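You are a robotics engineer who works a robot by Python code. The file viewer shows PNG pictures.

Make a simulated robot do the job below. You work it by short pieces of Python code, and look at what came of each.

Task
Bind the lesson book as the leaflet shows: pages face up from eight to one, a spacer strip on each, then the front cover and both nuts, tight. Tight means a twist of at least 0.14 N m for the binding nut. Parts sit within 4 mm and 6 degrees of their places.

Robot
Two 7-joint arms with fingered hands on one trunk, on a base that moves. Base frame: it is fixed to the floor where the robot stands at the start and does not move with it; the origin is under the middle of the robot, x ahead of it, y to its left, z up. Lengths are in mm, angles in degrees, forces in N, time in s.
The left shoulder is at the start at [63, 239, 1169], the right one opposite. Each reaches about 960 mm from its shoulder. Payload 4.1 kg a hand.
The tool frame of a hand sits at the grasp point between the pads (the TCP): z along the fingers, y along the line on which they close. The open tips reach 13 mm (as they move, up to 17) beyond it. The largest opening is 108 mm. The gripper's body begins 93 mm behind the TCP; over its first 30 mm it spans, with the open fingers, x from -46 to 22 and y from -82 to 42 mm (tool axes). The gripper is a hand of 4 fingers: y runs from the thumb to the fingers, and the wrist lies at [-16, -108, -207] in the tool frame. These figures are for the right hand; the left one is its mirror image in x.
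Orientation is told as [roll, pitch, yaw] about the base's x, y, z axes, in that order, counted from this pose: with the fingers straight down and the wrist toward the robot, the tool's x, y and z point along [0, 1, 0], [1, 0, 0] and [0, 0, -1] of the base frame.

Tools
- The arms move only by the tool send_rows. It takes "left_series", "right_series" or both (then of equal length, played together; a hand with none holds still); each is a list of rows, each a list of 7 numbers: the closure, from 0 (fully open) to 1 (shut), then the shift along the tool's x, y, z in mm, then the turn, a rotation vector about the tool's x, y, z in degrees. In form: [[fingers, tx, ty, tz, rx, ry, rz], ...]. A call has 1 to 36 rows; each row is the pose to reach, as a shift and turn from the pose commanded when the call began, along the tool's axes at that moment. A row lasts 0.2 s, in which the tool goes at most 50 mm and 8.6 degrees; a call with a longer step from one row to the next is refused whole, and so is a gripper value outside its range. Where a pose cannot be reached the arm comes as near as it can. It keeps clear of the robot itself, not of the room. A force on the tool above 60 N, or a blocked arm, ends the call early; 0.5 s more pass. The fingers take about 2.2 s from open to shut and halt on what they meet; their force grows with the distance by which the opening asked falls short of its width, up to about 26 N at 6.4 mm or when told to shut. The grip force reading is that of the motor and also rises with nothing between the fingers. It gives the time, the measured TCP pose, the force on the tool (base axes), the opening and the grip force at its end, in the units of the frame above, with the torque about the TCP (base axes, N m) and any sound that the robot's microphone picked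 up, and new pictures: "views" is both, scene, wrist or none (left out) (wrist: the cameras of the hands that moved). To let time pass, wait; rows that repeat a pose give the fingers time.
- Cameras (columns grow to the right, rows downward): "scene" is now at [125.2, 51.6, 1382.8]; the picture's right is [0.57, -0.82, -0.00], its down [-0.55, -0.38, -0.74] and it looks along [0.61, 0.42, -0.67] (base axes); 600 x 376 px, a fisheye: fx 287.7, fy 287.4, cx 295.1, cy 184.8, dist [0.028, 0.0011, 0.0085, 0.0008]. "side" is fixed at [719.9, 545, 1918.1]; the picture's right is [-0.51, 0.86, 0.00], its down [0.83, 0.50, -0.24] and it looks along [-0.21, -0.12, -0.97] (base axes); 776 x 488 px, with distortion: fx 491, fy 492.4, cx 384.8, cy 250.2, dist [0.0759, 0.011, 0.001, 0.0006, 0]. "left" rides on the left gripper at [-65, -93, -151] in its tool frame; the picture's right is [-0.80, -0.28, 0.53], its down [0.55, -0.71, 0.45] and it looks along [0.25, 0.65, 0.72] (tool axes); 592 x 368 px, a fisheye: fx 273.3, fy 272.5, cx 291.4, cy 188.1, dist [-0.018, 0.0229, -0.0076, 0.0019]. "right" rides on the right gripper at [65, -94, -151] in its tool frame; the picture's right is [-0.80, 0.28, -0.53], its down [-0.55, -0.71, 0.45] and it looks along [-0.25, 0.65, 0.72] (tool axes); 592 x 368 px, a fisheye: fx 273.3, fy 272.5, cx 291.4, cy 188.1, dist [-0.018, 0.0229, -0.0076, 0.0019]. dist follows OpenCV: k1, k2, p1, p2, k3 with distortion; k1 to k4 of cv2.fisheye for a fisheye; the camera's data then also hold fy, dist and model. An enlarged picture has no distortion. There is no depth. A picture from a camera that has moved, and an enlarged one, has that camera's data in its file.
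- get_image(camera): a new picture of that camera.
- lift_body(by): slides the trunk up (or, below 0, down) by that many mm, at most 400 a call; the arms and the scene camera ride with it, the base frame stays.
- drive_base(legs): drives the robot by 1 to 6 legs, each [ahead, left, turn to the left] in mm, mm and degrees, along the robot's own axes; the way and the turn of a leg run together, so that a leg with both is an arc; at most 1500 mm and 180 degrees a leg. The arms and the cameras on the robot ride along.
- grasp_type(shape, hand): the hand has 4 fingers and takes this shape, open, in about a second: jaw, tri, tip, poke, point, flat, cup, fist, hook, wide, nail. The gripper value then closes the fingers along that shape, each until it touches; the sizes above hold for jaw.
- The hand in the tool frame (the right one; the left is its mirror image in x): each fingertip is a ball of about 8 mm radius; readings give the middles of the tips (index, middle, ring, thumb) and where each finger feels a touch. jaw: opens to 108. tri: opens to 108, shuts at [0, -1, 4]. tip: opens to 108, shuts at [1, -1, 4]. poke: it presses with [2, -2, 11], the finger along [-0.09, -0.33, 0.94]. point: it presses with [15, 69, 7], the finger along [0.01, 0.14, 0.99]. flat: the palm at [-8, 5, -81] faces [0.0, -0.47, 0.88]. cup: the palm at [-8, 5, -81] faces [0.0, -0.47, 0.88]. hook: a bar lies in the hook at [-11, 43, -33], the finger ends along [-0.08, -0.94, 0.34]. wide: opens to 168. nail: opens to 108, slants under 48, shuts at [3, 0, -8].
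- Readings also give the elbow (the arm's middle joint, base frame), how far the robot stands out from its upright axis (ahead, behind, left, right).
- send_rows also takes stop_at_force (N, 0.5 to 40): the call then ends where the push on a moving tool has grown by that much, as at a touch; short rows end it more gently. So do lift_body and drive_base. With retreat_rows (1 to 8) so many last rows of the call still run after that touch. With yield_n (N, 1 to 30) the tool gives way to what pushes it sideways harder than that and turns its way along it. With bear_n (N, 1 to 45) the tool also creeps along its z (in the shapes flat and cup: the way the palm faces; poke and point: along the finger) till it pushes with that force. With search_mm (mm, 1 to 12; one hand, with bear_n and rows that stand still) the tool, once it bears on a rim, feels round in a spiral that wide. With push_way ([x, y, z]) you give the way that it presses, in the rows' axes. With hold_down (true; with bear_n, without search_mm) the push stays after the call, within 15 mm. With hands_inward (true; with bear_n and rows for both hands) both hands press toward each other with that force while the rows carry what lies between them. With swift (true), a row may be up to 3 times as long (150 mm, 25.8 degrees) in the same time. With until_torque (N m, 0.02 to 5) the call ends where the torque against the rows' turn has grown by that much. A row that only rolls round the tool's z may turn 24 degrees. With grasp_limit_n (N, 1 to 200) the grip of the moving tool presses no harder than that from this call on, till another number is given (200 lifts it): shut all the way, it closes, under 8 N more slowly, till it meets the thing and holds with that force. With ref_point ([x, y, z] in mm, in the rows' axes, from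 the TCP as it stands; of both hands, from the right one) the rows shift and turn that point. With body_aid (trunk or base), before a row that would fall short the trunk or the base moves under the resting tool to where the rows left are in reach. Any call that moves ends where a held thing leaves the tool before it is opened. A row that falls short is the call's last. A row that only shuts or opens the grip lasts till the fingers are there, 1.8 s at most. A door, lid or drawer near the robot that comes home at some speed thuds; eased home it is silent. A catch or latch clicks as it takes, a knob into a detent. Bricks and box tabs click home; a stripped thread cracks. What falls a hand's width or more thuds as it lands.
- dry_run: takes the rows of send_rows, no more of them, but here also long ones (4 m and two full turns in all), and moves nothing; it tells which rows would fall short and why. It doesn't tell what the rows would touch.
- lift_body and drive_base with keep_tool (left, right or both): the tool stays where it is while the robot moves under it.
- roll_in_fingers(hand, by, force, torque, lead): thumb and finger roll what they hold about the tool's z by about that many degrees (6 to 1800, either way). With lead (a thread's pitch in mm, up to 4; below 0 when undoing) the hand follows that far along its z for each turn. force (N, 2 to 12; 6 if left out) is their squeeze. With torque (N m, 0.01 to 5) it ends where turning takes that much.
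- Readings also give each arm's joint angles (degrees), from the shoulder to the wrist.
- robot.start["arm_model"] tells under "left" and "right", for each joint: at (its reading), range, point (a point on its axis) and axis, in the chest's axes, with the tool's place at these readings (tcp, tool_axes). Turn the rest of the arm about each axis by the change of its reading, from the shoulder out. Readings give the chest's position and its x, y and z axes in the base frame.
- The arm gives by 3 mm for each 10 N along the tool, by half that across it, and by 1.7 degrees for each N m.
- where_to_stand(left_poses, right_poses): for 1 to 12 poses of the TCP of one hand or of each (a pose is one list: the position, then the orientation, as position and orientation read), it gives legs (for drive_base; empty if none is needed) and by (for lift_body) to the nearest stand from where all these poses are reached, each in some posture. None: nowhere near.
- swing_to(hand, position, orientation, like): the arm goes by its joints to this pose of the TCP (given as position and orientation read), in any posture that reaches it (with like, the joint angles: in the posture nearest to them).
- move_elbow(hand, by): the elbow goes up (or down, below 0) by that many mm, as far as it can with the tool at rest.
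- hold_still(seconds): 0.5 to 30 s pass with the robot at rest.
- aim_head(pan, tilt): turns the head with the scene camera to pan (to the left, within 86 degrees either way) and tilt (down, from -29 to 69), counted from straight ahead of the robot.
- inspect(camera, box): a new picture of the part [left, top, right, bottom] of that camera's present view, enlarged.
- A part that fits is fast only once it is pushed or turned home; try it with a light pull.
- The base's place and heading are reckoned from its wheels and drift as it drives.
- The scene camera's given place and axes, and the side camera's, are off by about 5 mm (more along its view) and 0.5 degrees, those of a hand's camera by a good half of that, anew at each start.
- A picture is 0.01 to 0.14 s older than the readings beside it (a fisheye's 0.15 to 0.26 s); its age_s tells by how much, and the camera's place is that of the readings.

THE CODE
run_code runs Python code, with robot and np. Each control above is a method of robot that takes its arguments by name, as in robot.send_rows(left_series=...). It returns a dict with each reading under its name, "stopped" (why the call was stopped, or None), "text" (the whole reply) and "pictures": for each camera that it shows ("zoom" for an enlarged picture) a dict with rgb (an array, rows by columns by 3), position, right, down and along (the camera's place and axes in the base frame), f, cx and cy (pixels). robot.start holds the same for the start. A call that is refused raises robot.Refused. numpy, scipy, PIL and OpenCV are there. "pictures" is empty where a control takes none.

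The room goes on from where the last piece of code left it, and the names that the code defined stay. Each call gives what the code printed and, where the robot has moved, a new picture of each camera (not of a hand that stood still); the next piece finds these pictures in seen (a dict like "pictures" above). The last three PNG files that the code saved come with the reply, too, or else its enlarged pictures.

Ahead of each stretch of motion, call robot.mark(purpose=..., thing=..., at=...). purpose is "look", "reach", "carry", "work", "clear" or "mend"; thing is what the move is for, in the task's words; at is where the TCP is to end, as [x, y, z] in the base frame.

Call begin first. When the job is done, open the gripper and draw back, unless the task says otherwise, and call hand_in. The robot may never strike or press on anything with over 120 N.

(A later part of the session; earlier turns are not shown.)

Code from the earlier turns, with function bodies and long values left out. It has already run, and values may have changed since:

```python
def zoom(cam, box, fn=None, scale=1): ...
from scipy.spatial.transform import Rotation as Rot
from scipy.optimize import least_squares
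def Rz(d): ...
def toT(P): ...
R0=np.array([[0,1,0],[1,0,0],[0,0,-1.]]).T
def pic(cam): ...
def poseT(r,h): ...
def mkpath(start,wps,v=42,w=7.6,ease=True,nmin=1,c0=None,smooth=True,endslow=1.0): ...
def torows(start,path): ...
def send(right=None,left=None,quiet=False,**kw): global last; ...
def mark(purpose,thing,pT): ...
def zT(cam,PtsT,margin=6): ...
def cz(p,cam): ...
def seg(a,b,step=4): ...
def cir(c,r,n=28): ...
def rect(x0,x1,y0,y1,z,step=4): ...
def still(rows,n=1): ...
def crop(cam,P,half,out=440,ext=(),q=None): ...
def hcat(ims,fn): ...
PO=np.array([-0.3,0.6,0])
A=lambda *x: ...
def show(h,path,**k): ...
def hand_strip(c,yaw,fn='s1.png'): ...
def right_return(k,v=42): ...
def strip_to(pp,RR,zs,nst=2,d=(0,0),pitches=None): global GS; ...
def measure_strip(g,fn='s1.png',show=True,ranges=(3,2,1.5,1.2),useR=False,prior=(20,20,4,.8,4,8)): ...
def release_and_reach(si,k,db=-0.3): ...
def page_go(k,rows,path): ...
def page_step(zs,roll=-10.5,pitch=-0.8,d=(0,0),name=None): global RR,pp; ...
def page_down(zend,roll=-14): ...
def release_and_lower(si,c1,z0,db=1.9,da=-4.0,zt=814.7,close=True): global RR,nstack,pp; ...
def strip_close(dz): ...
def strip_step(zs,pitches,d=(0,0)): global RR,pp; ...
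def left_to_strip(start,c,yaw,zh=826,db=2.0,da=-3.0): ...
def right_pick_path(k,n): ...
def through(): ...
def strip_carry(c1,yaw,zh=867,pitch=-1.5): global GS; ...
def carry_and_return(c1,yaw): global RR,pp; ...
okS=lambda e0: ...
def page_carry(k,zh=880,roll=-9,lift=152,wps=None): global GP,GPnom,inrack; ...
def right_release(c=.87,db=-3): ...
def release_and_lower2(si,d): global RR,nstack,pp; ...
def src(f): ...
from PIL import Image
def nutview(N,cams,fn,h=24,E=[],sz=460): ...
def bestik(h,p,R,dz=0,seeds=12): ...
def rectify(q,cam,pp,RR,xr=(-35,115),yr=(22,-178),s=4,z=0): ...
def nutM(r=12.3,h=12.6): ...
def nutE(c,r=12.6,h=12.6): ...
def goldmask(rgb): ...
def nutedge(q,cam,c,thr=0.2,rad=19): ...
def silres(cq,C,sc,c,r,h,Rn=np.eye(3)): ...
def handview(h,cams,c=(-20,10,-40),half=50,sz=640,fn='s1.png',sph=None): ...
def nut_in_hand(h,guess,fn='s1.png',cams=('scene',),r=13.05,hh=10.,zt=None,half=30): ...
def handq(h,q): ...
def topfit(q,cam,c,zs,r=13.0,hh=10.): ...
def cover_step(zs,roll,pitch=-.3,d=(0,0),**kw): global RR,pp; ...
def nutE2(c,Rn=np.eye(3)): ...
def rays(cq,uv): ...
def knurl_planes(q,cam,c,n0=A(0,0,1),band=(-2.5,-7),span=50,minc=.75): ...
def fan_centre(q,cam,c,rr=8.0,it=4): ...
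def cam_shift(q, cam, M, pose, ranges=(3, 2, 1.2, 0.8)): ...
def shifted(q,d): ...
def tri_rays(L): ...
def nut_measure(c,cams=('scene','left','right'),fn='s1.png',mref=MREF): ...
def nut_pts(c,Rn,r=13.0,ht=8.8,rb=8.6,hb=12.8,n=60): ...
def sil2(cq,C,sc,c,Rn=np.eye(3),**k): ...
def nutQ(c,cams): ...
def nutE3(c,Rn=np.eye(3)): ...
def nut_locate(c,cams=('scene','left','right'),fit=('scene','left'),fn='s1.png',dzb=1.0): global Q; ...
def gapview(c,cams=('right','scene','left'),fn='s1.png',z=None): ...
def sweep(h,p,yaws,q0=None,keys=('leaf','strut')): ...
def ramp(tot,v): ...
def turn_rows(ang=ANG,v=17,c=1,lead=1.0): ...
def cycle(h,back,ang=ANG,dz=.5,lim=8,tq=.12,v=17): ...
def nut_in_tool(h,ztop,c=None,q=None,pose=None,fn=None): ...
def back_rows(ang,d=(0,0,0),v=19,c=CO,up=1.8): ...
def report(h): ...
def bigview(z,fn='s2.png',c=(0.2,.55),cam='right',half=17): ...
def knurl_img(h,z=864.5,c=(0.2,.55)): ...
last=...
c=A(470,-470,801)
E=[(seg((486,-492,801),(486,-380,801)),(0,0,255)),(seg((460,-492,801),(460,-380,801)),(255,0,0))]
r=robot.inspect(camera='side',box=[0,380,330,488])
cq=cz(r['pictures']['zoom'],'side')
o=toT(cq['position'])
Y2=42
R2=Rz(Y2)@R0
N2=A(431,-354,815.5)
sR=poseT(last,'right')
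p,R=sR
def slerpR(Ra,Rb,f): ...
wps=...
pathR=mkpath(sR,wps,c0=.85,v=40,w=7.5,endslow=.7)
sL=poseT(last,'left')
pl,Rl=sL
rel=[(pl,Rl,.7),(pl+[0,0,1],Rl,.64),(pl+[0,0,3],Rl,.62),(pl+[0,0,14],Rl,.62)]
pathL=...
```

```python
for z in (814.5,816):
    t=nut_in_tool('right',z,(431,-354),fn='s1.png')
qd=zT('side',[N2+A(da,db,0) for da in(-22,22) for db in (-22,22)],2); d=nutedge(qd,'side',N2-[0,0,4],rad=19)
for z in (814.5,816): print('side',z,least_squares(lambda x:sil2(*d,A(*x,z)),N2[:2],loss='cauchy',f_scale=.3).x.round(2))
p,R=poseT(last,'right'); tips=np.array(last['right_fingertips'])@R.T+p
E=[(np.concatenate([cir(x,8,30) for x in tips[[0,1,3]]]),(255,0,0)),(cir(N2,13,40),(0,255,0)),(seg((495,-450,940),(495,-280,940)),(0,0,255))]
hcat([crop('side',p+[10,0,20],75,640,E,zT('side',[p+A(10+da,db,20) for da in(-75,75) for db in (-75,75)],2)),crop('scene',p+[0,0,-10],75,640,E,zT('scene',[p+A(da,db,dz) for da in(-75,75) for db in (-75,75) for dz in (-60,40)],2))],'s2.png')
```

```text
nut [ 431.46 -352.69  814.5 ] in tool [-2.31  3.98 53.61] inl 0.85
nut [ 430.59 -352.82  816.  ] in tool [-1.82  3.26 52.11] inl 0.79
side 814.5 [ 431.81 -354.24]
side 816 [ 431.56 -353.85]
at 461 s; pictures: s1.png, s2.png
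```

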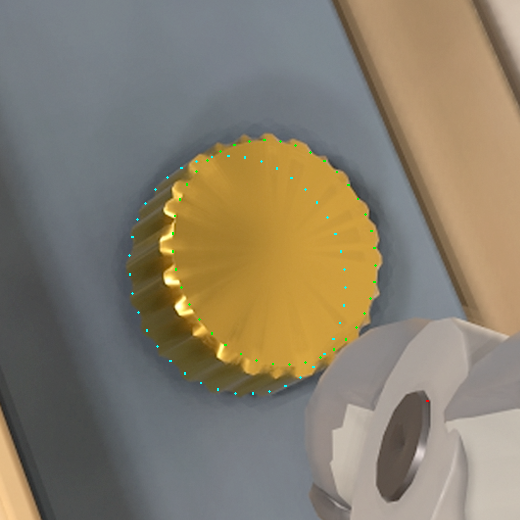

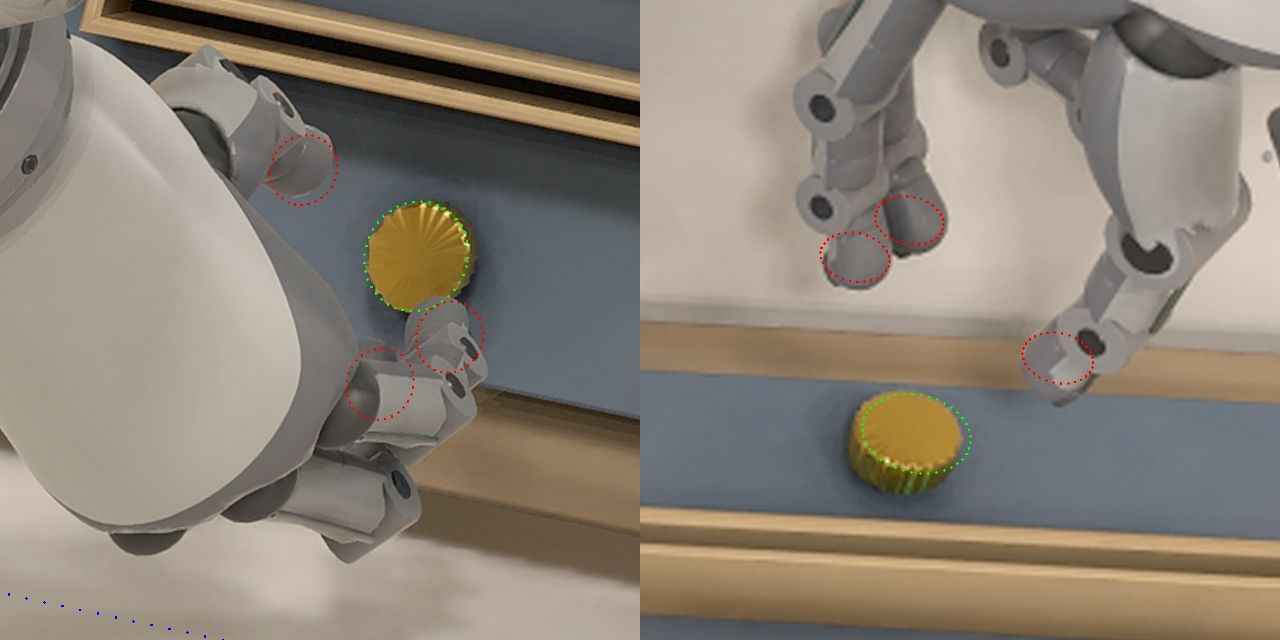

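```python
sR=poseT(last,'right'); p,R=sR; d=R@A(-2.4,2.4,0)
pathR=[(p+d*f+[0,0,-dz],R2,.66) for f,dz in ((.4,7),(.8,20),(1,33),(1,41),(1,43))]
mark('reach','binding nut',pathR[-1][0]); send(right=still(torows(sR,pathR),1))
t=nut_in_tool('right',815.5,(431,-354),fn='s1.png')
p,R=poseT(last,'right'); tips=np.array(last['right_fingertips'])@R.T+p
E=[(np.concatenate([cir(x,8,30) for x in tips[[0,1,3]]]),(255,0,0)),(cir(N2,13,40),(0,255,0)),(seg((495,-450,900),(495,-280,900)),(0,0,255))]
hcat([crop('side',p+[10,0,20],75,640,E,zT('side',[p+A(10+da,db,20) for da in(-75,75) for db in (-75,75)],2)),crop('scene',p+[0,0,0],55,640,E,zT('scene',[p+A(da,db,dz) for da in(-55,55) for db in (-55,55) for dz in (-30,40)],2))],'s2.png')
```

```text
right T [ 431.8 -354.9  823.4] ori [ 0.   0.2 42.1] open 35.8 gf 0.1 F [-0.6  0.2 -0.3] tq [-0.03  0.   -0.01] q [ 47.  45. -62.  41. 103. -31. -38.] tips [[10.4, 25.8, 3.8], [-8.8, 26.6, 4.2], [-26.6, -6.7, -60.3], [-2.1, -26.2, 2.4]] {}
t 462.9 stopped None chest z 1373.6 {}
nut [ 470.6  -354.21  815.5 ] in tool [-25.47  29.27   7.8 ] inl 0.49
at 463 s; pictures: scene, right, side, s1.png, s2.png
```

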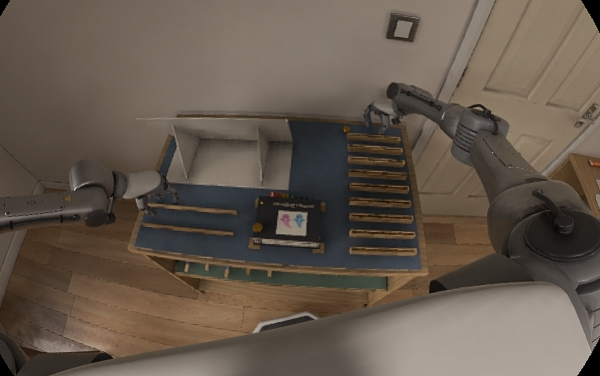

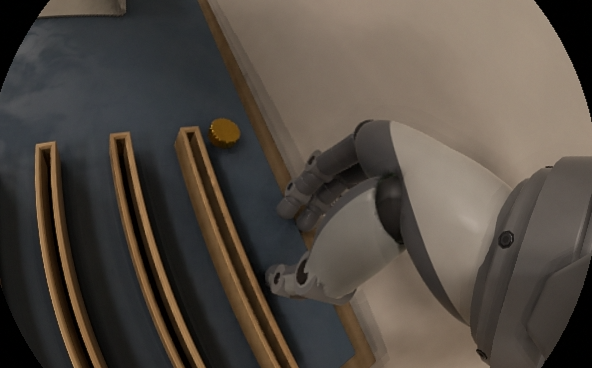

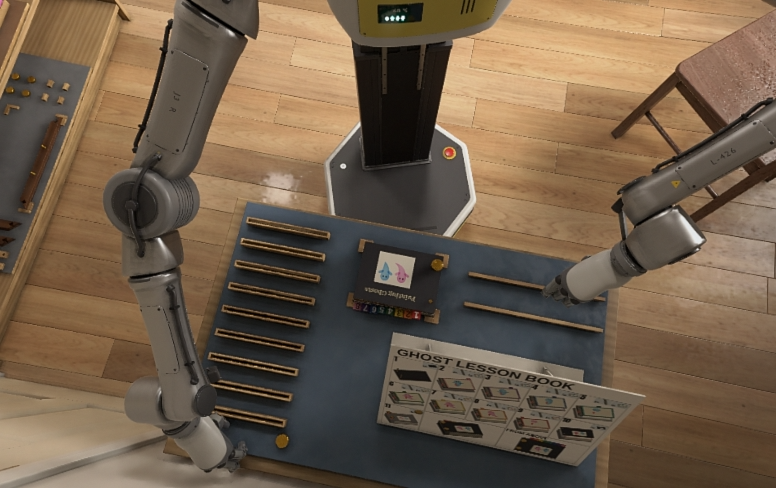

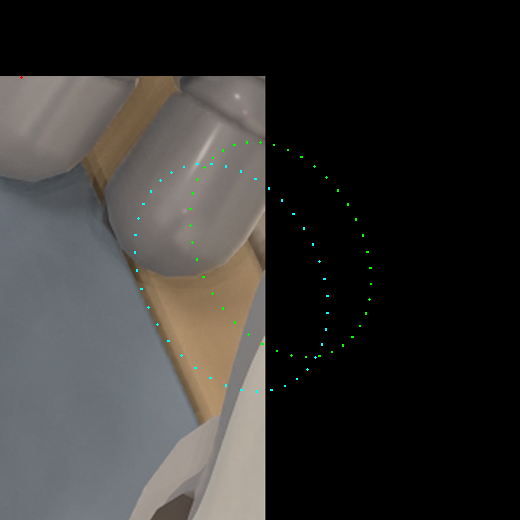

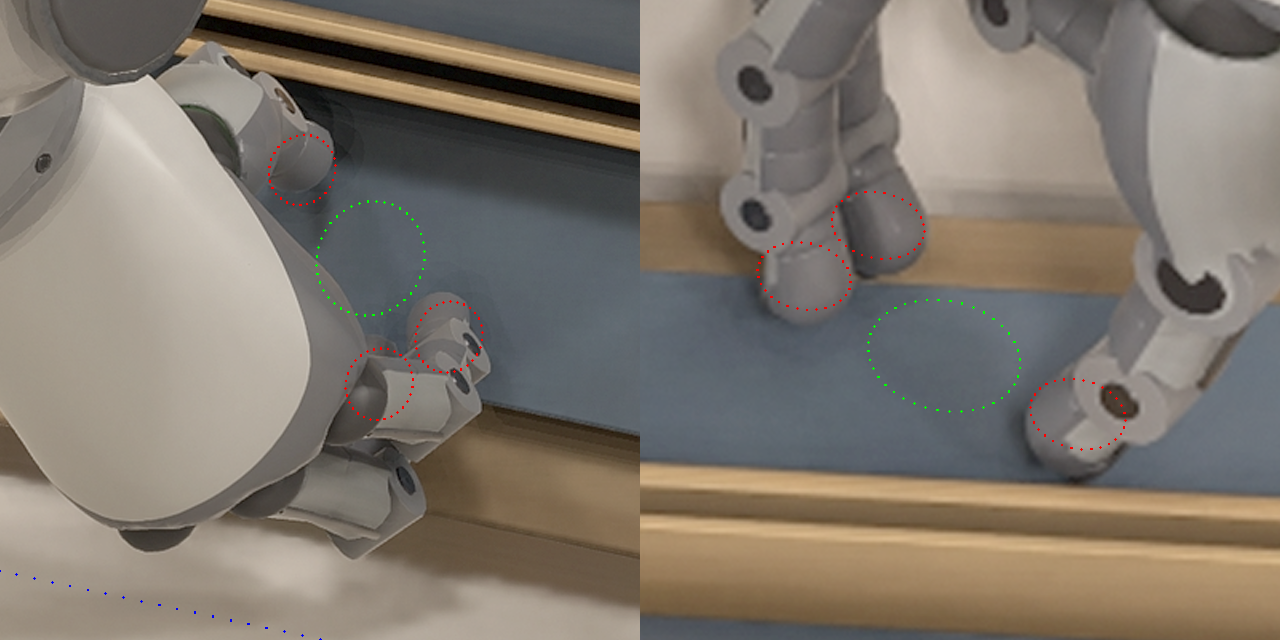

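```python
print([l for l in last['text'].split('\n') if not l.startswith(('left_','right_'))])
cq=cz(seen['side'],'side'); q=zoom('side',[268,428,296,454]); cq=cz(q,'side'); o=toT(cq['position']); d=rays(cq,np.array([[q['rgb'].shape[1]/2,q['rgb'].shape[0]/2]]))[0]; c=o+d*(815.5-o[2])/d[2]; print(c)
qd=zT('side',[c+A(da,db,0) for da in(-22,22) for db in (-22,22)],2); dd=nutedge(qd,'side',c-[0,0,4],rad=17,thr=.45)
x=least_squares(lambda x:sil2(*dd,A(*x,815.5)),c[:2],loss='cauchy',f_scale=.3).x; N2=A(*x,815.5); print(N2)
nutview(N2-[0,0,6],('right','scene','side'),'s1.png',h=40,E=nutE3(N2)[:2]+[(rect(379.4,395.4,-300,-257,820),(255,0,0))],sz=520)
```

```text
['time_s: 462.9', "right joints allow a turn about the tool's z of: [0.0, 0.0]", 'trunk travel left (down, up): [-879.0, 61.0]', 'robot x, y, heading: [122.7, 250.0, 38.2]', 'stands out: [807.0, 289.0, 627.0, 579.0]', 'chest position: [128.4, 251.7, 1373.6]', 'chest axes: [[0.7864, 0.6177, -0.0043], [-0.6177, 0.7864, 0.0001], [0.0035, 0.0026, 1.0]]', 'head pan, tilt: [-14.1, 58.1]']
[ 420.87 -253.79  815.5 ]
[ 421.05 -254.01  815.5 ]
at 463 s; pictures: s1.png
```

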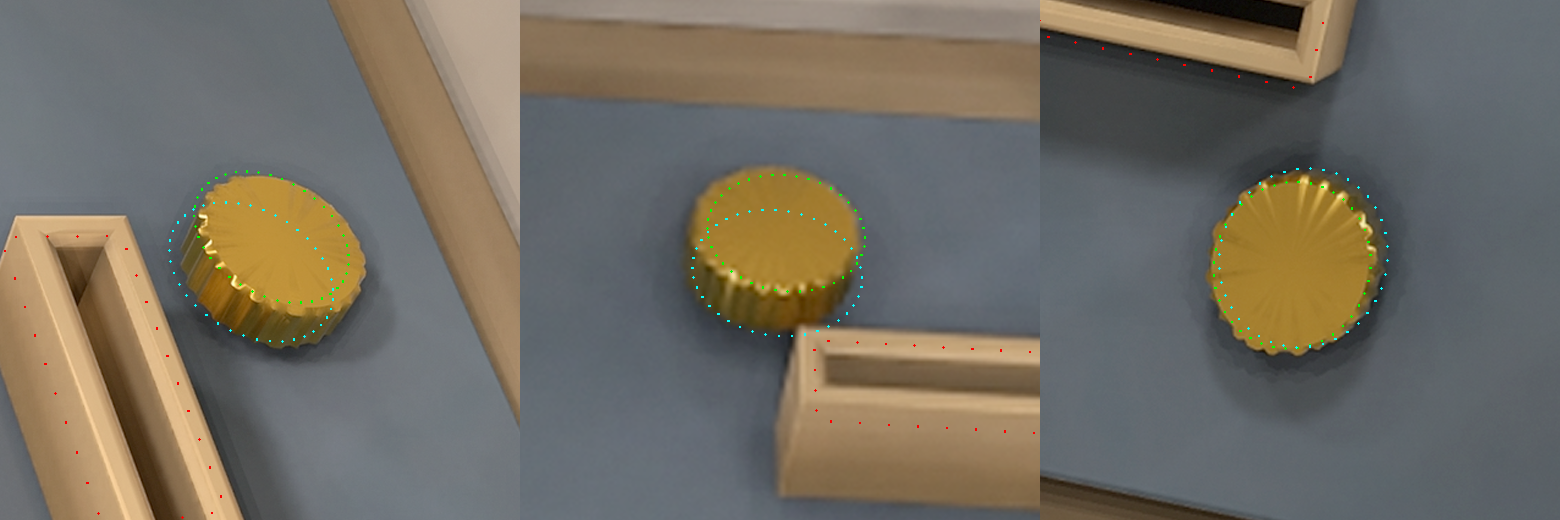

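```python
N2=A(421.6,-254.6,815.5); Y2=-45; R2=Rz(Y2)@R0
sR=poseT(last,'right'); p,R=sR
wps=[(p+[-4,2,22],Rz(40)@R0,.64),(A(418,-310,862),Rz(5)@R0,.6),(A(421,-256,856),Rz(-38)@R0,.6),(A(421,-254.6,846),R2,.6)]
pathR=mkpath(sR,wps,c0=.66,v=22,w=7.5,endslow=.6)
ext=[(A(421,-254.6,z),R2,.6) for z in (830,816)]
show('right',pathR+ext); print(robot.dry_run(right_series=torows(sR,pathR+ext))['text'][:400])
```

```text
0 [ 430 -354 834] [ 47 46 -63 45 100 -30 -32] hand 6 ('wall', 11) held 99 
1 [ 426 -351 849] [ 48 51 -70 55 91 -25 -14] hand 10 ('wall', 11) held 99 
2 [ 423 -343 855] [ 48 53 -76 62 72 -21 16] hand 15 ('wall', 11) held 99 
3 [ 421 -334 858] [ 45 53 -73 65 54 -24 36] hand 20 ('wall', 11) held 99 
4 [ 419 -325 860] [ 42 51 -68 67 42 -30 48] hand 25 ('wall', 11) held 99 
5 [ 418 -316 862] [ 41 49 -64 68 35 -37 58] hand 28 ('wall', 10) held 99 
6 [ 418 -307 862] [ 40 47 -61 68 30 -43 65] hand 29 ('wall', 10) held 99 
7 [ 418 -297 862] [ 40 44 -60 67 26 -49 72] hand 30 ('wall', 6) held 99 
8 [ 419 -286 861] [ 40 41 -58 66 23 -54 78] hand 30 ('wall', 9) held 99 
9 [ 420 -276 860] [ 41 38 -57 63 21 -59 84] hand 29 ('wall', 9) held 99 
10 [ 420 -266 859] [ 42 35 -56 60 19 -64 89] hand 28 ('wall', 9) held 99 
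11 [ 421 -259 858] [ 44 31 -55 56 19 -68 93] hand 28 ('wall', 9) held 99 
12 [ 421 -256 855] [ 45 28 -54 51 18 -71 98] hand 29 ('slot4', 2) held 99 
13 [ 421 -255 849] [ 46 26 -54 47 18 -72 100] hand 24 ('slot4', 2) held 99 
14 [ 421 -255 846] [ 46 25 -53 45 17 -72 101] hand 22 ('slot4', 2) held 99 
15 [ 421 -255 830] [ 47 23 -54 40 17 -69 101] hand 14 ('slot4', 2) held 99 
16 [ 421 -255 816] [ 47 21 -55 35 18 -65 101] hand 2 ('table', 0) held 99 

every row is in reach
right fingertips at the last pose, as now bent (base frame): [[978.0, 426.0, 814.0], [970.0, 408.0, 814.0], [932.0, 406.0, 878.0], [926.0, 437.0, 815.0]]
at 463 s; pictures: scene, side
```

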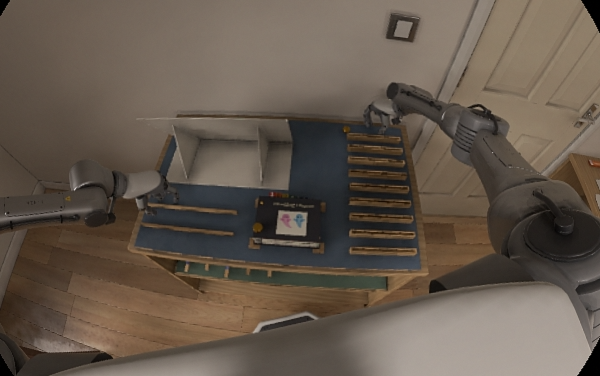

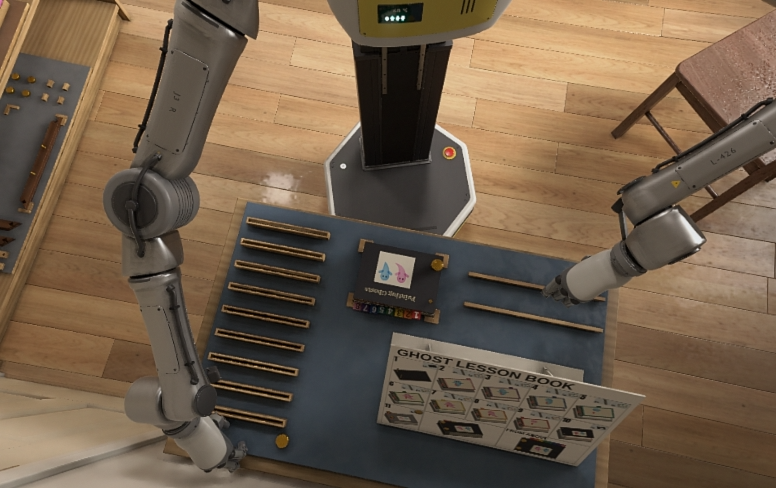

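```python
pathR=[(p+[-.5,0,4],R,.66)]+mkpath((p+[-.5,0,4],R),wps,c0=.66,v=20,w=7,endslow=.6)
mark('mend','binding nut',pathR[-1][0]); send(right=still(torows(sR,pathR),2)); print([l for l in last['text'].split('\n') if 'allow' in l or 'sound' in l])
t=nut_in_tool('right',815.5,N2[:2],fn='s1.png')
def n2view():
    p,R=poseT(last,'right'); tips=np.array(last['right_fingertips'])@R.T+p
    E=[(np.concatenate([cir(x,8,30) for x in tips[[0,1,3]]]),(255,0,0)),(cir(N2,13,40),(0,255,0))]
    hcat([crop('side',N2,60,600,E,zT('side',[N2+A(da,db,0) for da in(-62,62) for db in (-62,62)],2)),crop('scene',N2+[0,0,10],60,600,E,zT('scene',[N2+A(da,db,dz) for da in(-55,55) for db in (-60,60) for dz in (-20,50)],2))],'s2.png')
n2view()
```

```text
right T [ 420.9 -254.7  847.5] ori [ -0.1  -0.2 -45. ] open 41.5 gf 0.1 F [ 0.4 -0.4  0.8] tq [0.02 0.02 0.02] q [ 48.  29. -63.  50.  25. -72. 106.] tips [[9.8, 28.4, 4.8], [-8.7, 29.2, 3.4], [-26.6, -6.7, -60.3], [-1.7, -28.6, 2.5]] {}
t 467.4 stopped None chest z 1372.7 {}
["right joints allow a turn about the tool's z of: [20.0, -80.0]"]
nut [ 420.81 -251.59  815.5 ] in tool [ 2.2  -2.35 31.99] inl 0.85
at 467 s; pictures: scene, right, side, s1.png, s2.png
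```

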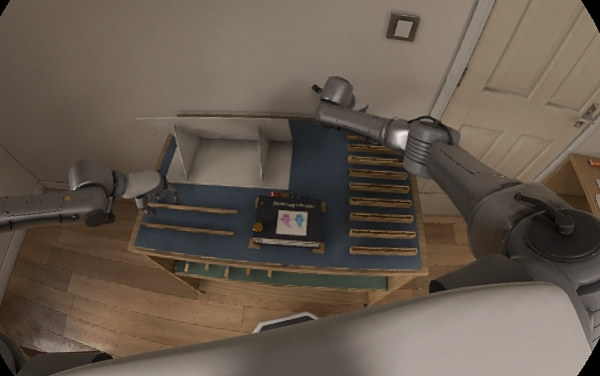

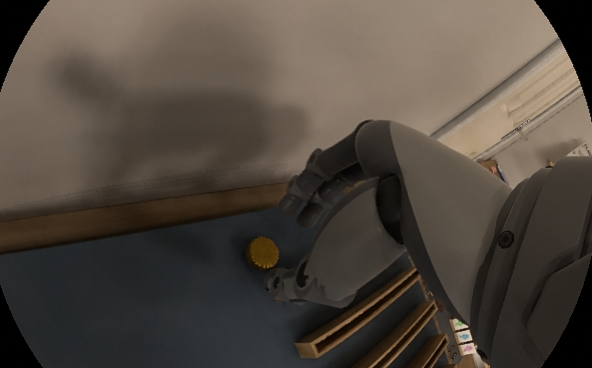

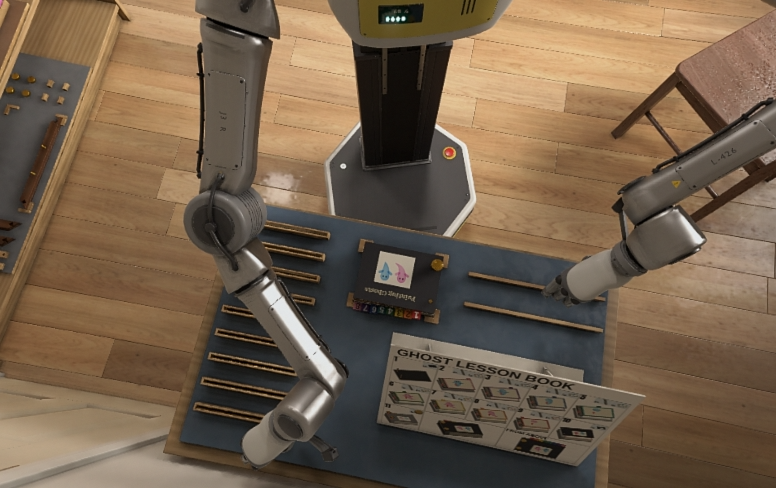

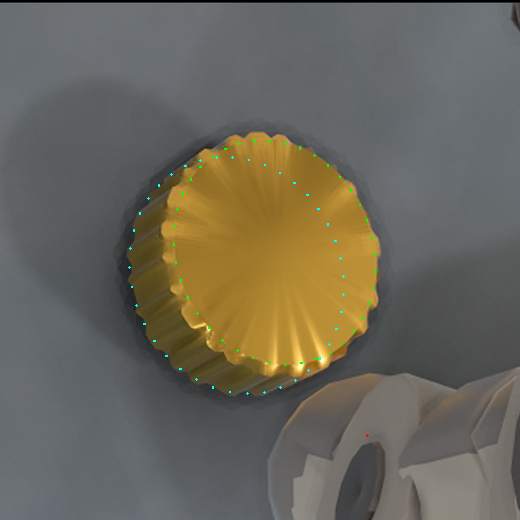

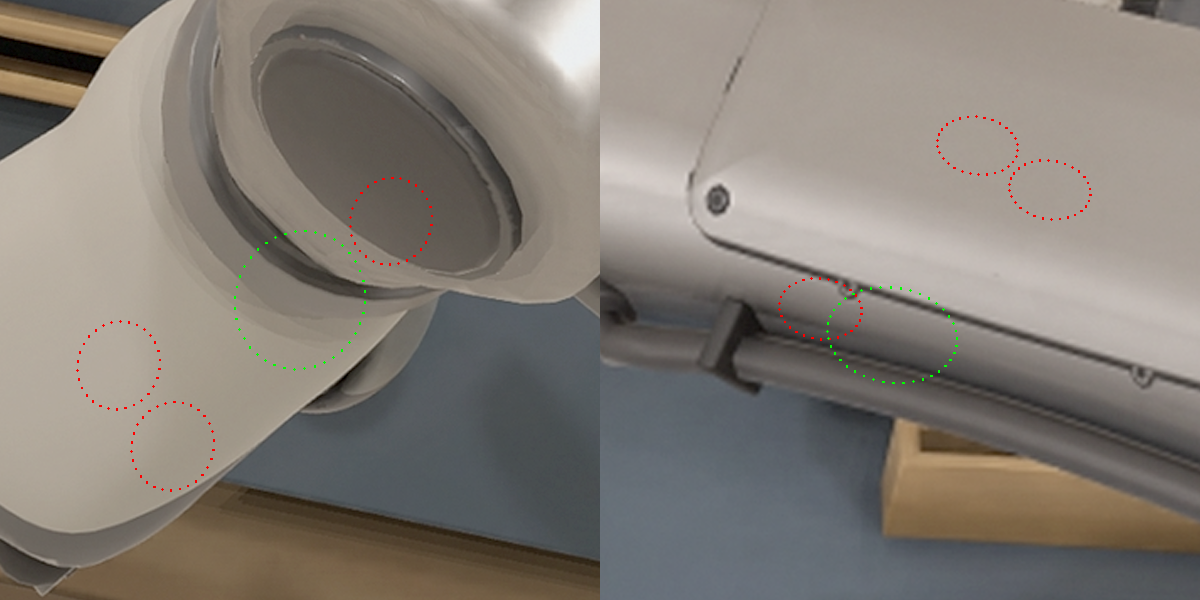

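```python
sR=poseT(last,'right'); p,R=sR; d=R@A(2.1,-3.5,0)
pathR=[(p+d*f+[0,0,-dz],R,.6) for f,dz in ((.6,2),(1,6),(1,10.5),(1,15),(1,19),(1,22),(1,23))]
mark('reach','binding nut',pathR[-1][0]); send(right=still(torows(sR,pathR),1),stop_at_force=2.5)
t=nut_in_tool('right',815.5,(420.8,-251.6),fn='s1.png')
```

```text
right T [ 419.5 -249.   824.5] ori [ -0.1  -0.2 -45. ] open 41.5 gf 0.1 F [ 0.4 -0.7  0.1] tq [-0.   -0.01 -0.01] q [ 49.  26. -64.  43.  25. -68. 106.] tips [[9.8, 28.4, 4.8], [-8.7, 29.2, 3.4], [-26.6, -6.7, -60.3], [-1.7, -28.6, 2.5]] {}
t 469.1 stopped None chest z 1372.7 {}
nut [ 419.43 -249.19  815.5 ] in tool [-0.16  0.05  9.  ] inl 0.81
at 469 s; pictures: scene, right, side, s1.png
```

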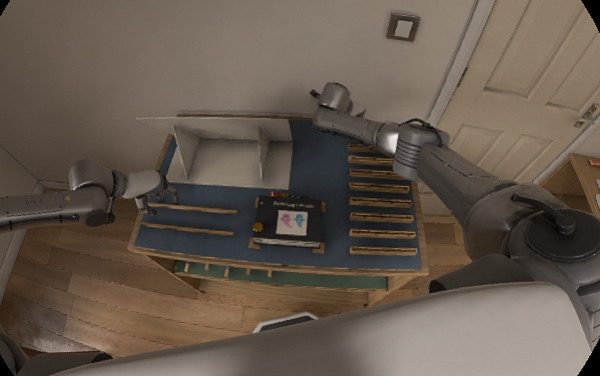

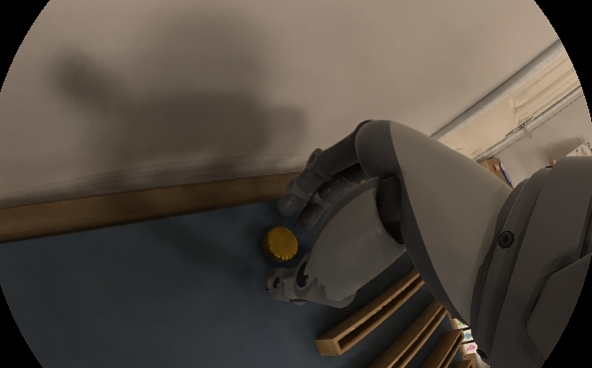

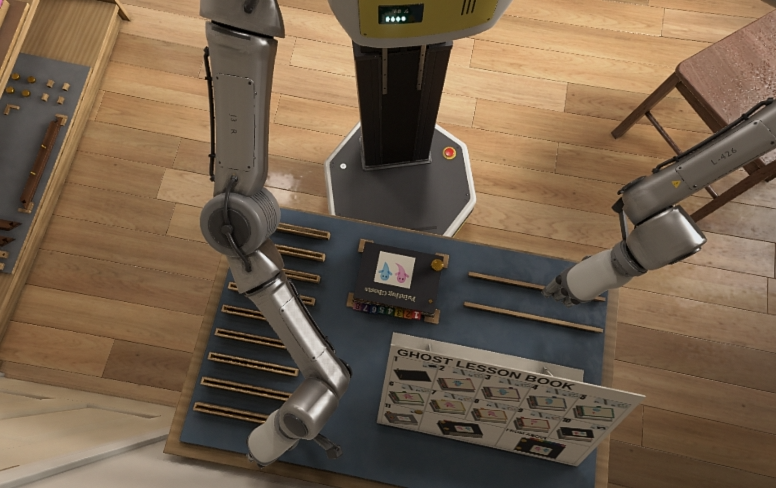

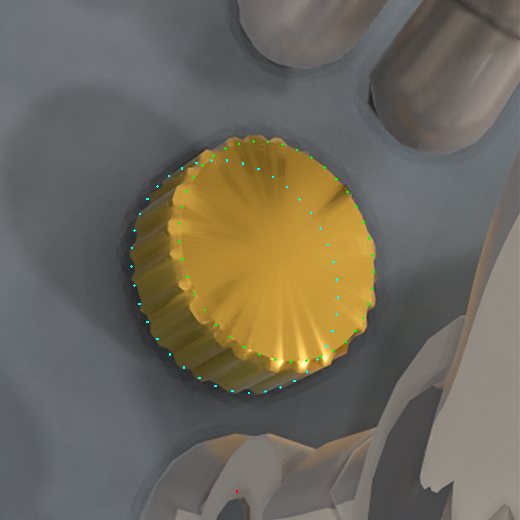

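```python
sR=poseT(last,'right'); p,R=sR; d=R@A(-.3,-.6,0)
pathR=[(p+d*f+[0,0,-dz],R,c) for f,dz,c in ((.6,2.5,.61),(1,5,.63),(1,6.8,.65),(1,7.6,.66))]
mark('reach','binding nut',pathR[-1][0]); send(right=torows(sR,pathR),stop_at_force=2.0)
dz=-.5 if last['stopped'] else 0
send(right=[[1,0,0,dz,0,0,0]]*2,grasp_limit_n=10)
t=nut_in_tool('right',815.5,(420,-250),fn='s1.png')
```

```text
right T [ 419.1 -249.7  816. ] ori [ -0.1  -0.3 -45. ] open 37.4 gf 0.1 F [ 0.   0.4 -0.1] tq [-0.03 -0.01 -0.01] q [ 49.  24. -64.  40.  25. -67. 106.] tips [[9.5, 25.4, 4.2], [-9.1, 25.9, 4.7], [-26.6, -6.7, -60.3], [-2.3, -26.0, 3.4]] {}
t 470.8 stopped None chest z 1372.7 {}
right T [ 419.  -250.2  816.2] ori [ -0.1  -0.3 -45. ] open 19.4 gf 10.0 F [ 0.2 -0.2 -0.6] tq [ 0.02 -0.02  0.  ] q [ 49.  24. -64.  40.  25. -67. 106.] tips [[10.0, 15.3, 4.3], [-9.5, 14.8, 3.4], [-27.0, -7.0, -66.5], [-1.5, -18.7, 2.3]] {'right_touch': [[6.7, 10.8, 4.0], [-6.8, 10.4, 3.8], None, [-1.8, -12.4, 3.9]]}
t 472.7 stopped None chest z 1372.7 {}
nut [ 417.   -248.13  815.5 ] in tool [ 0.06 -2.86  0.68] inl 0.61
at 473 s; pictures: scene, right, side, s1.png
```

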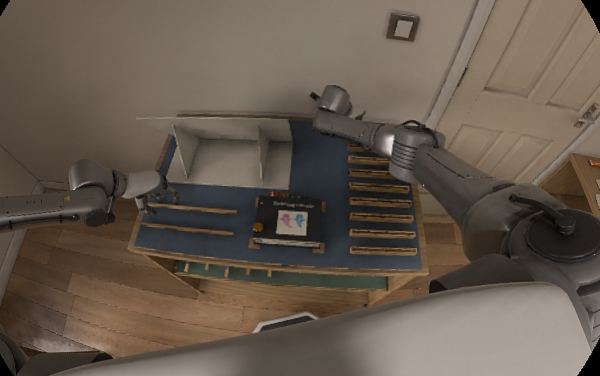

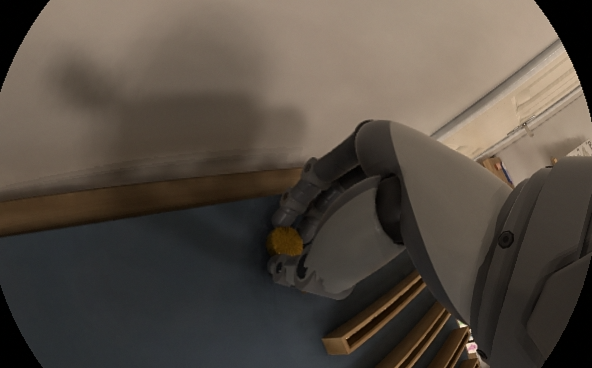

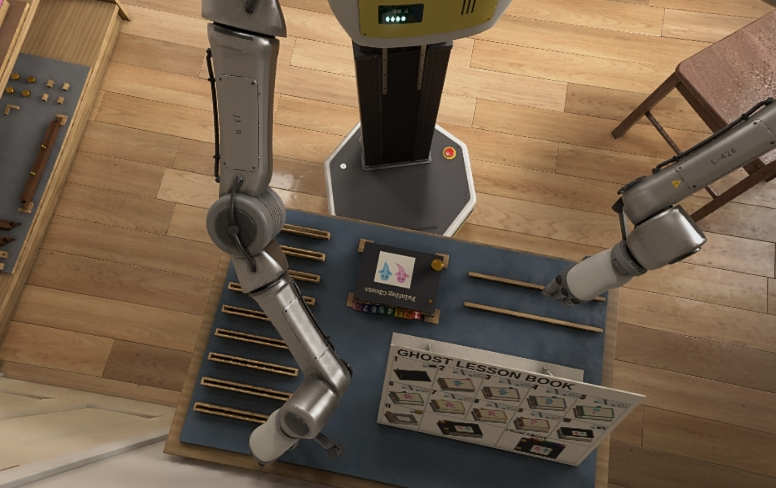

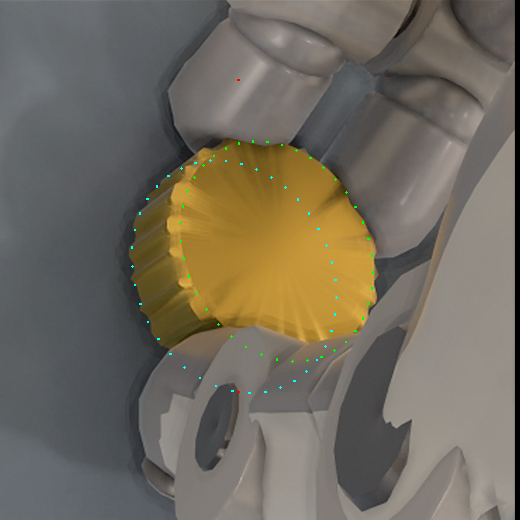

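```python
sR=poseT(last,'right'); p,R=sR; PF=A(PO[0]+80,PO[1]-.1,0); RS2=Rz(88)@R0
lift=[(p+[0,0,z],R,1) for z in (3,9,20)]
wps=[(A(405,-254,862),Rz(-38)@R0,1),(A(290,-215,900),Rz(10)@R0,1),(A(150,-110,908),Rz(58)@R0,1),(A(86,-16,895),Rz(84)@R0,1),(A(PF[0],PF[1],879),RS2,1)]
pathR=lift+mkpath(lift[-1][:2],wps,c0=1,v=36,w=7.4,endslow=.6); show('right',pathR); print(robot.dry_run(right_series=torows(sR,pathR))['text'][:100])
```

```text
0 [ 419 -250 819] [ 49 23 -64 38 25 -66 105] hand 5 ('table', 0) held 99 
1 [ 419 -250 825] [ 49 24 -63 40 24 -68 105] hand 11 ('table', 0) held 99 
2 [ 419 -250 836] [ 48 26 -61 44 23 -70 105] hand 15 ('slot4', 1) held 99 
3 [ 412 -253 852] [ 46 30 -60 54 22 -73 103] hand 22 ('slot4', 1) held 99 
4 [ 399 -254 866] [ 43 34 -59 64 20 -74 100] hand 33 ('slot4', 1) held 99 
5 [ 382 -251 876] [ 41 38 -58 73 19 -73 96] hand 43 ('slot4', 1) held 99 
6 [ 366 -247 883] [ 39 42 -59 80 19 -72 92] hand 52 ('slot4', 1) held 99 
7 [ 348 -241 889] [ 37 44 -59 86 18 -69 89] hand 57 ('slot2', 1) held 99 
8 [ 330 -233 894] [ 36 47 -60 90 18 -67 85] hand 62 ('slot2', 1) held 99 
9 [ 311 -225 897] [ 35 49 -61 95 18 -64 81] hand 68 ('slot2', 1) held 99 
10 [ 292 -216 900] [ 34 51 -62 99 18 -61 77] hand 74 ('slot7', 1) held 99 
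11 [ 272 -206 902] [ 34 52 -63 102 18 -57 73] hand 80 ('slot7', 1) held 99 
12 [ 251 -193 904] [ 34 54 -65 105 19 -55 68] hand 90 ('table', 1) held 99 
13 [ 228 -178 905] [ 34 54 -67 108 19 -52 64] hand 73 ('leaf', 9) held 99 
14 [ 206 -161 906] [ 35 55 -68 110 20 -50 60] hand 57 ('leaf', 9) held 99 
15 [ 184 -142 907] [ 36 54 -71 112 22 -48 55] hand 49 ('leaf', 9) held 99 
16 [ 162 -123 908] [ 38 54 -73 113 23 -46 50] hand 43 ('leaf', 15) held 99 
17 [ 143 -102 908] [ 40 53 -76 114 26 -44 44] hand 40 ('leaf', 15) held 99 
18 [123 -77 906] [ 42 50 -78 114 29 -42 39] hand 44 ('stack2', 0) held 99 
19 [104 -49 903] [ 45 48 -81 113 32 -41 33] hand 34 ('strut', 11) held 99 
20 [ 88 -20 896] [ 48 44 -84 111 37 -39 27] hand 22 ('strut', 11) held 99 
21 [ 82 -5 885] [ 50 41 -86 108 39 -37 23] hand 15 ('posts', 0) held 99 
22 [ 80  0 879] [ 50 40 -86 107 40 -37 21] hand 9 ('posts', 1) held 99 

every row is in reach
right fingertips at the last pose, as now bent (base frame): [[530.0, 566.0, 8
at 473 s; pictures: scene, side
```

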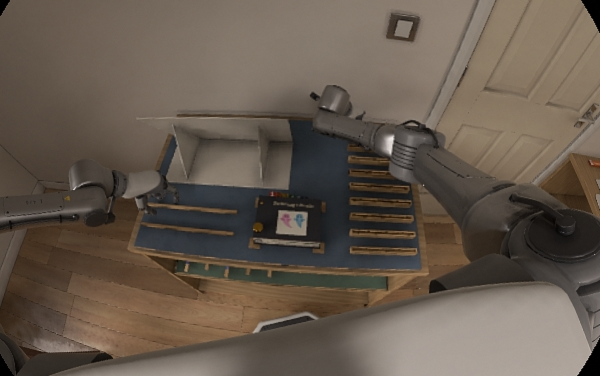

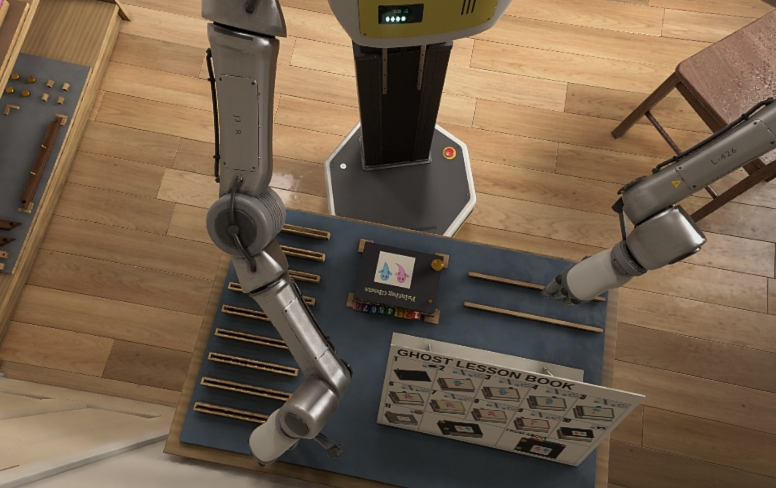

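```python
mark('carry','binding nut',pathR[-1][0]); send(right=still(torows(sR,pathR),2))
p,R=poseT(last,'right'); cN=p+R@A(0,0,.7)
def nut_pts(c,Rn,r=13.0,ht=9.6,rb=8.1,hb=14.0,n=60):
    return np.r_[cir((0,0,0),r-.8,n),cir((0,0,-.9),r,n),cir((0,0,-ht),r,n)][:,:3]@Rn.T+c, np.r_[cir((0,0,-ht),rb,n),cir((0,0,-hb),rb,n)][:,:3]@Rn.T+c
x=nut_locate(cN,cams=('scene','right','left'),fit=('scene','right','left'))
```

```text
right T [ 79.9   0.6 882.2] ori [ 0.2 -0.2 87.8] open 18.6 gf 9.7 F [ 0.3  0.8 -0.8] tq [-0.01 -0.01  0.01] q [ 57.  42. -96. 107.  35. -30.  32.] tips [[9.3, 15.0, 3.9], [-9.5, 15.7, 4.0], [-27.8, -3.4, -70.4], [-1.5, -18.7, 2.3]] {'right_touch': [[6.6, 10.6, 4.3], [-6.7, 9.9, 4.0], None, [-1.1, -13.1, 2.6]]}
t 478.2 stopped None chest z 1372.0 {}
scene jig [-0.66 -0.93  0.  ] label [-0.01 -0.83 -0.04] (150, 150)
right [-1.31  2.08 -0.04] (115, 150)
left [ 1.8   0.82 -0.29] (146, 150)
  scene at z 881.5 [77.98  0.53] 0.44
  right at z 881.5 [77.83 -0.3 ] 0.41
  left at z 881.5 [78.53 -0.24] 0.53
joint [ 78.07   0.28 881.5 ]
at 478 s; pictures: scene, right, side, s1.png
```

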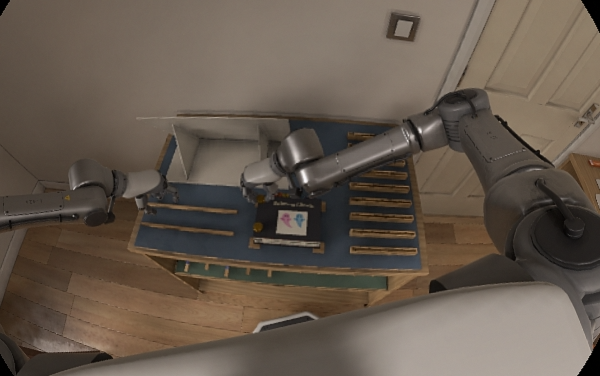

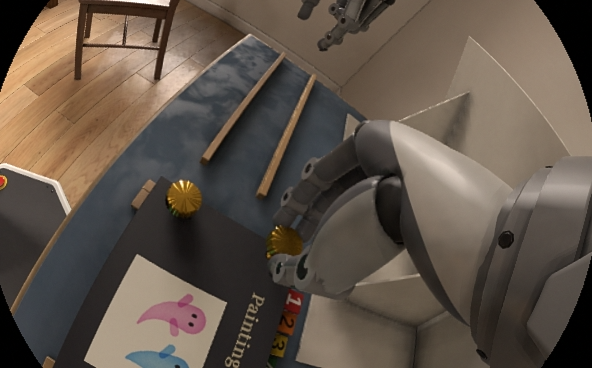

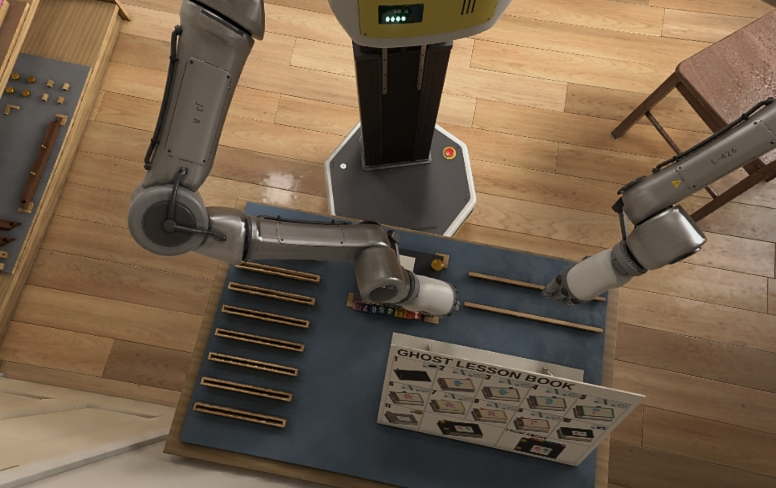

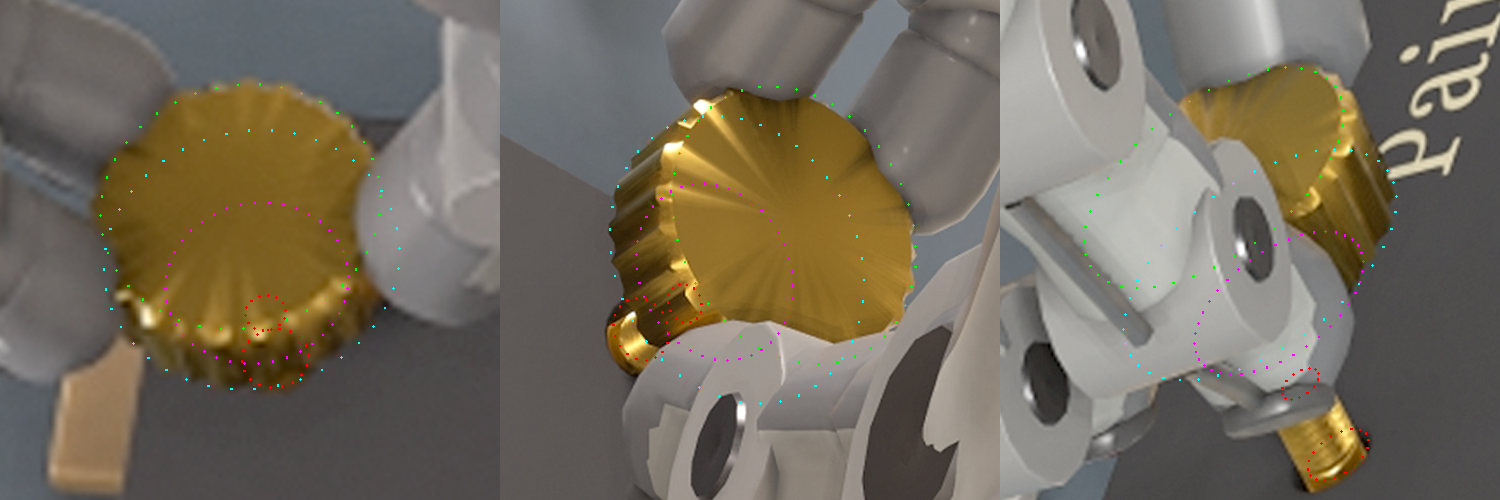

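```python
sR=poseT(last,'right'); p,R=sR; d=A(2.1,0.3,-6.3)
mark('carry','binding nut',p+d); send(right=still(torows(sR,[(p+d*[.7,.7,.3],R,1),(p+d*[1,1,.75],R,1),(p+d,R,1)]),2))
x=nut_locate(A(80.2,.5,875.2),cams=('scene','right','left'),fit=('scene','right','left'))
```

```text
right T [ 80.8   2.  877.3] ori [ 0.2 -0.2 87.8] open 19.3 gf 9.6 F [-0.3  0.3 -0.8] tq [ 0.    0.04 -0.04] q [ 56.  41. -96. 106.  35. -30.  32.] tips [[9.3, 15.0, 3.9], [-9.5, 15.7, 4.0], [-27.8, -3.4, -70.4], [-1.5, -18.7, 2.3]] {'right_touch': [[6.7, 10.8, 3.7], [-6.8, 9.7, 4.2], None, [-1.0, -13.3, 3.5]]}
t 479.7 stopped None chest z 1372.0 {}
scene jig [-0.72 -0.88  0.  ] label [-0.04 -0.78 -0.06] (150, 150)
right [-0.69  1.18 -0.03] (115, 150)
left [ 1.87  0.88 -0.33] (145, 150)
  scene at z 875.2 [79.78  1.3 ] 0.41
  right at z 875.2 [79.25  0.52] 0.46
  left at z 875.2 [80.1  -0.28] 0.48
joint [ 79.35   0.79 875.63]
at 480 s; pictures: scene, right, side, s1.png
```

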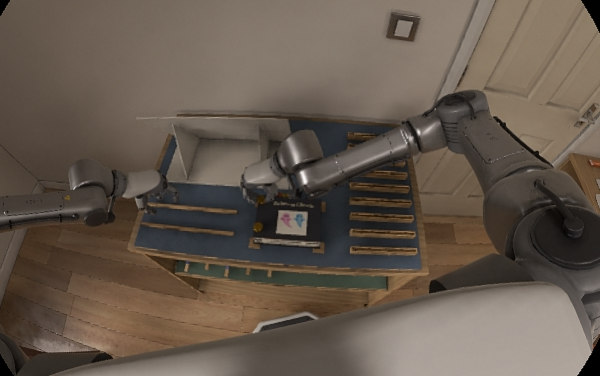

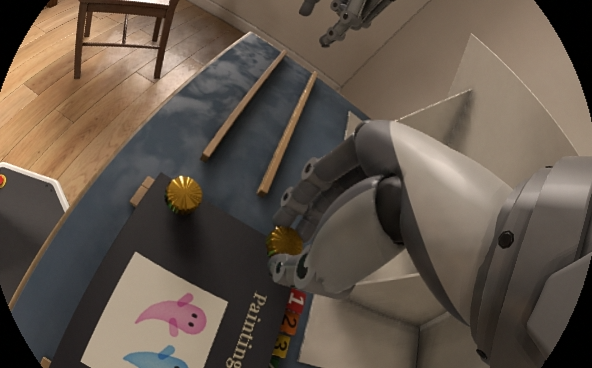

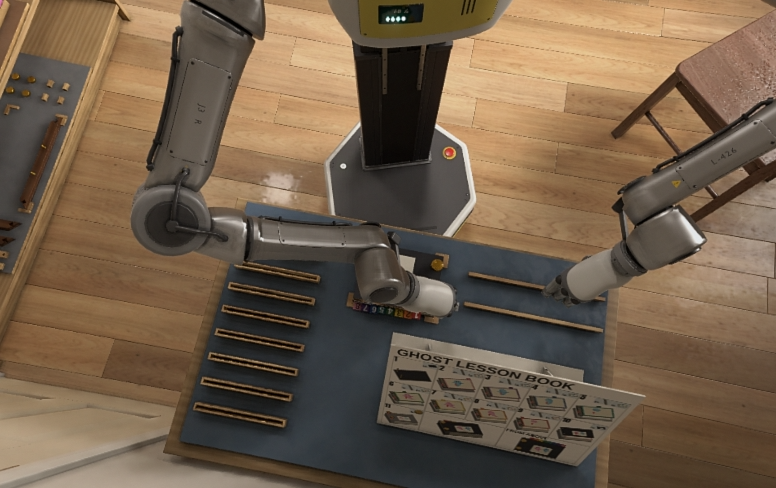

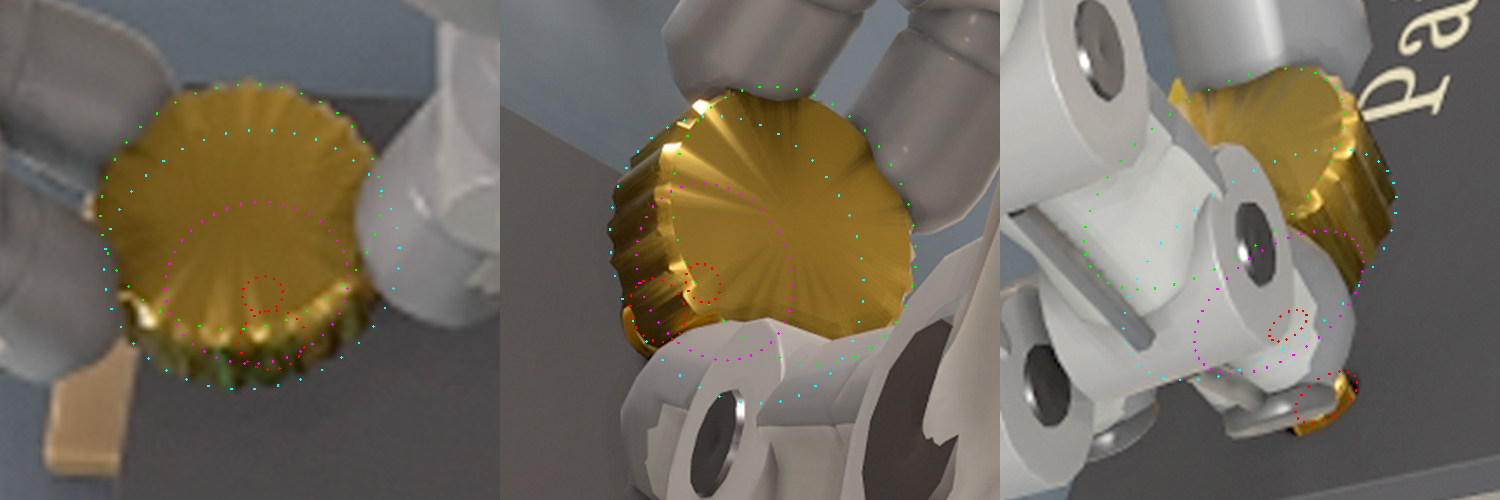

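```python
x1=nut_locate(A(0,.55,864.2),cams=('scene','right','left'),fit=('scene','right','left'),fn='s2.png')
print('far nut minus (near nut + 80):',(x-x1-[80,-.1,0]).round(2))
```

```text
scene jig [-0.7  -0.88  0.  ] label [-0.05 -0.78 -0.06] (150, 150)
right [-0.69  1.18 -0.03] (115, 150)
left [ 1.87  0.88 -0.33] (145, 150)
  scene at z 864.2 [1.1  0.58] 0.8
  right at z 864.2 [0.85 0.04] 0.53
  left at z 864.2 [ 0.86 -0.14] 0.99
joint [  0.82   0.27 864.49]
far nut minus (near nut + 80): [-1.47  0.62 11.14]
at 480 s; pictures: s2.png
```

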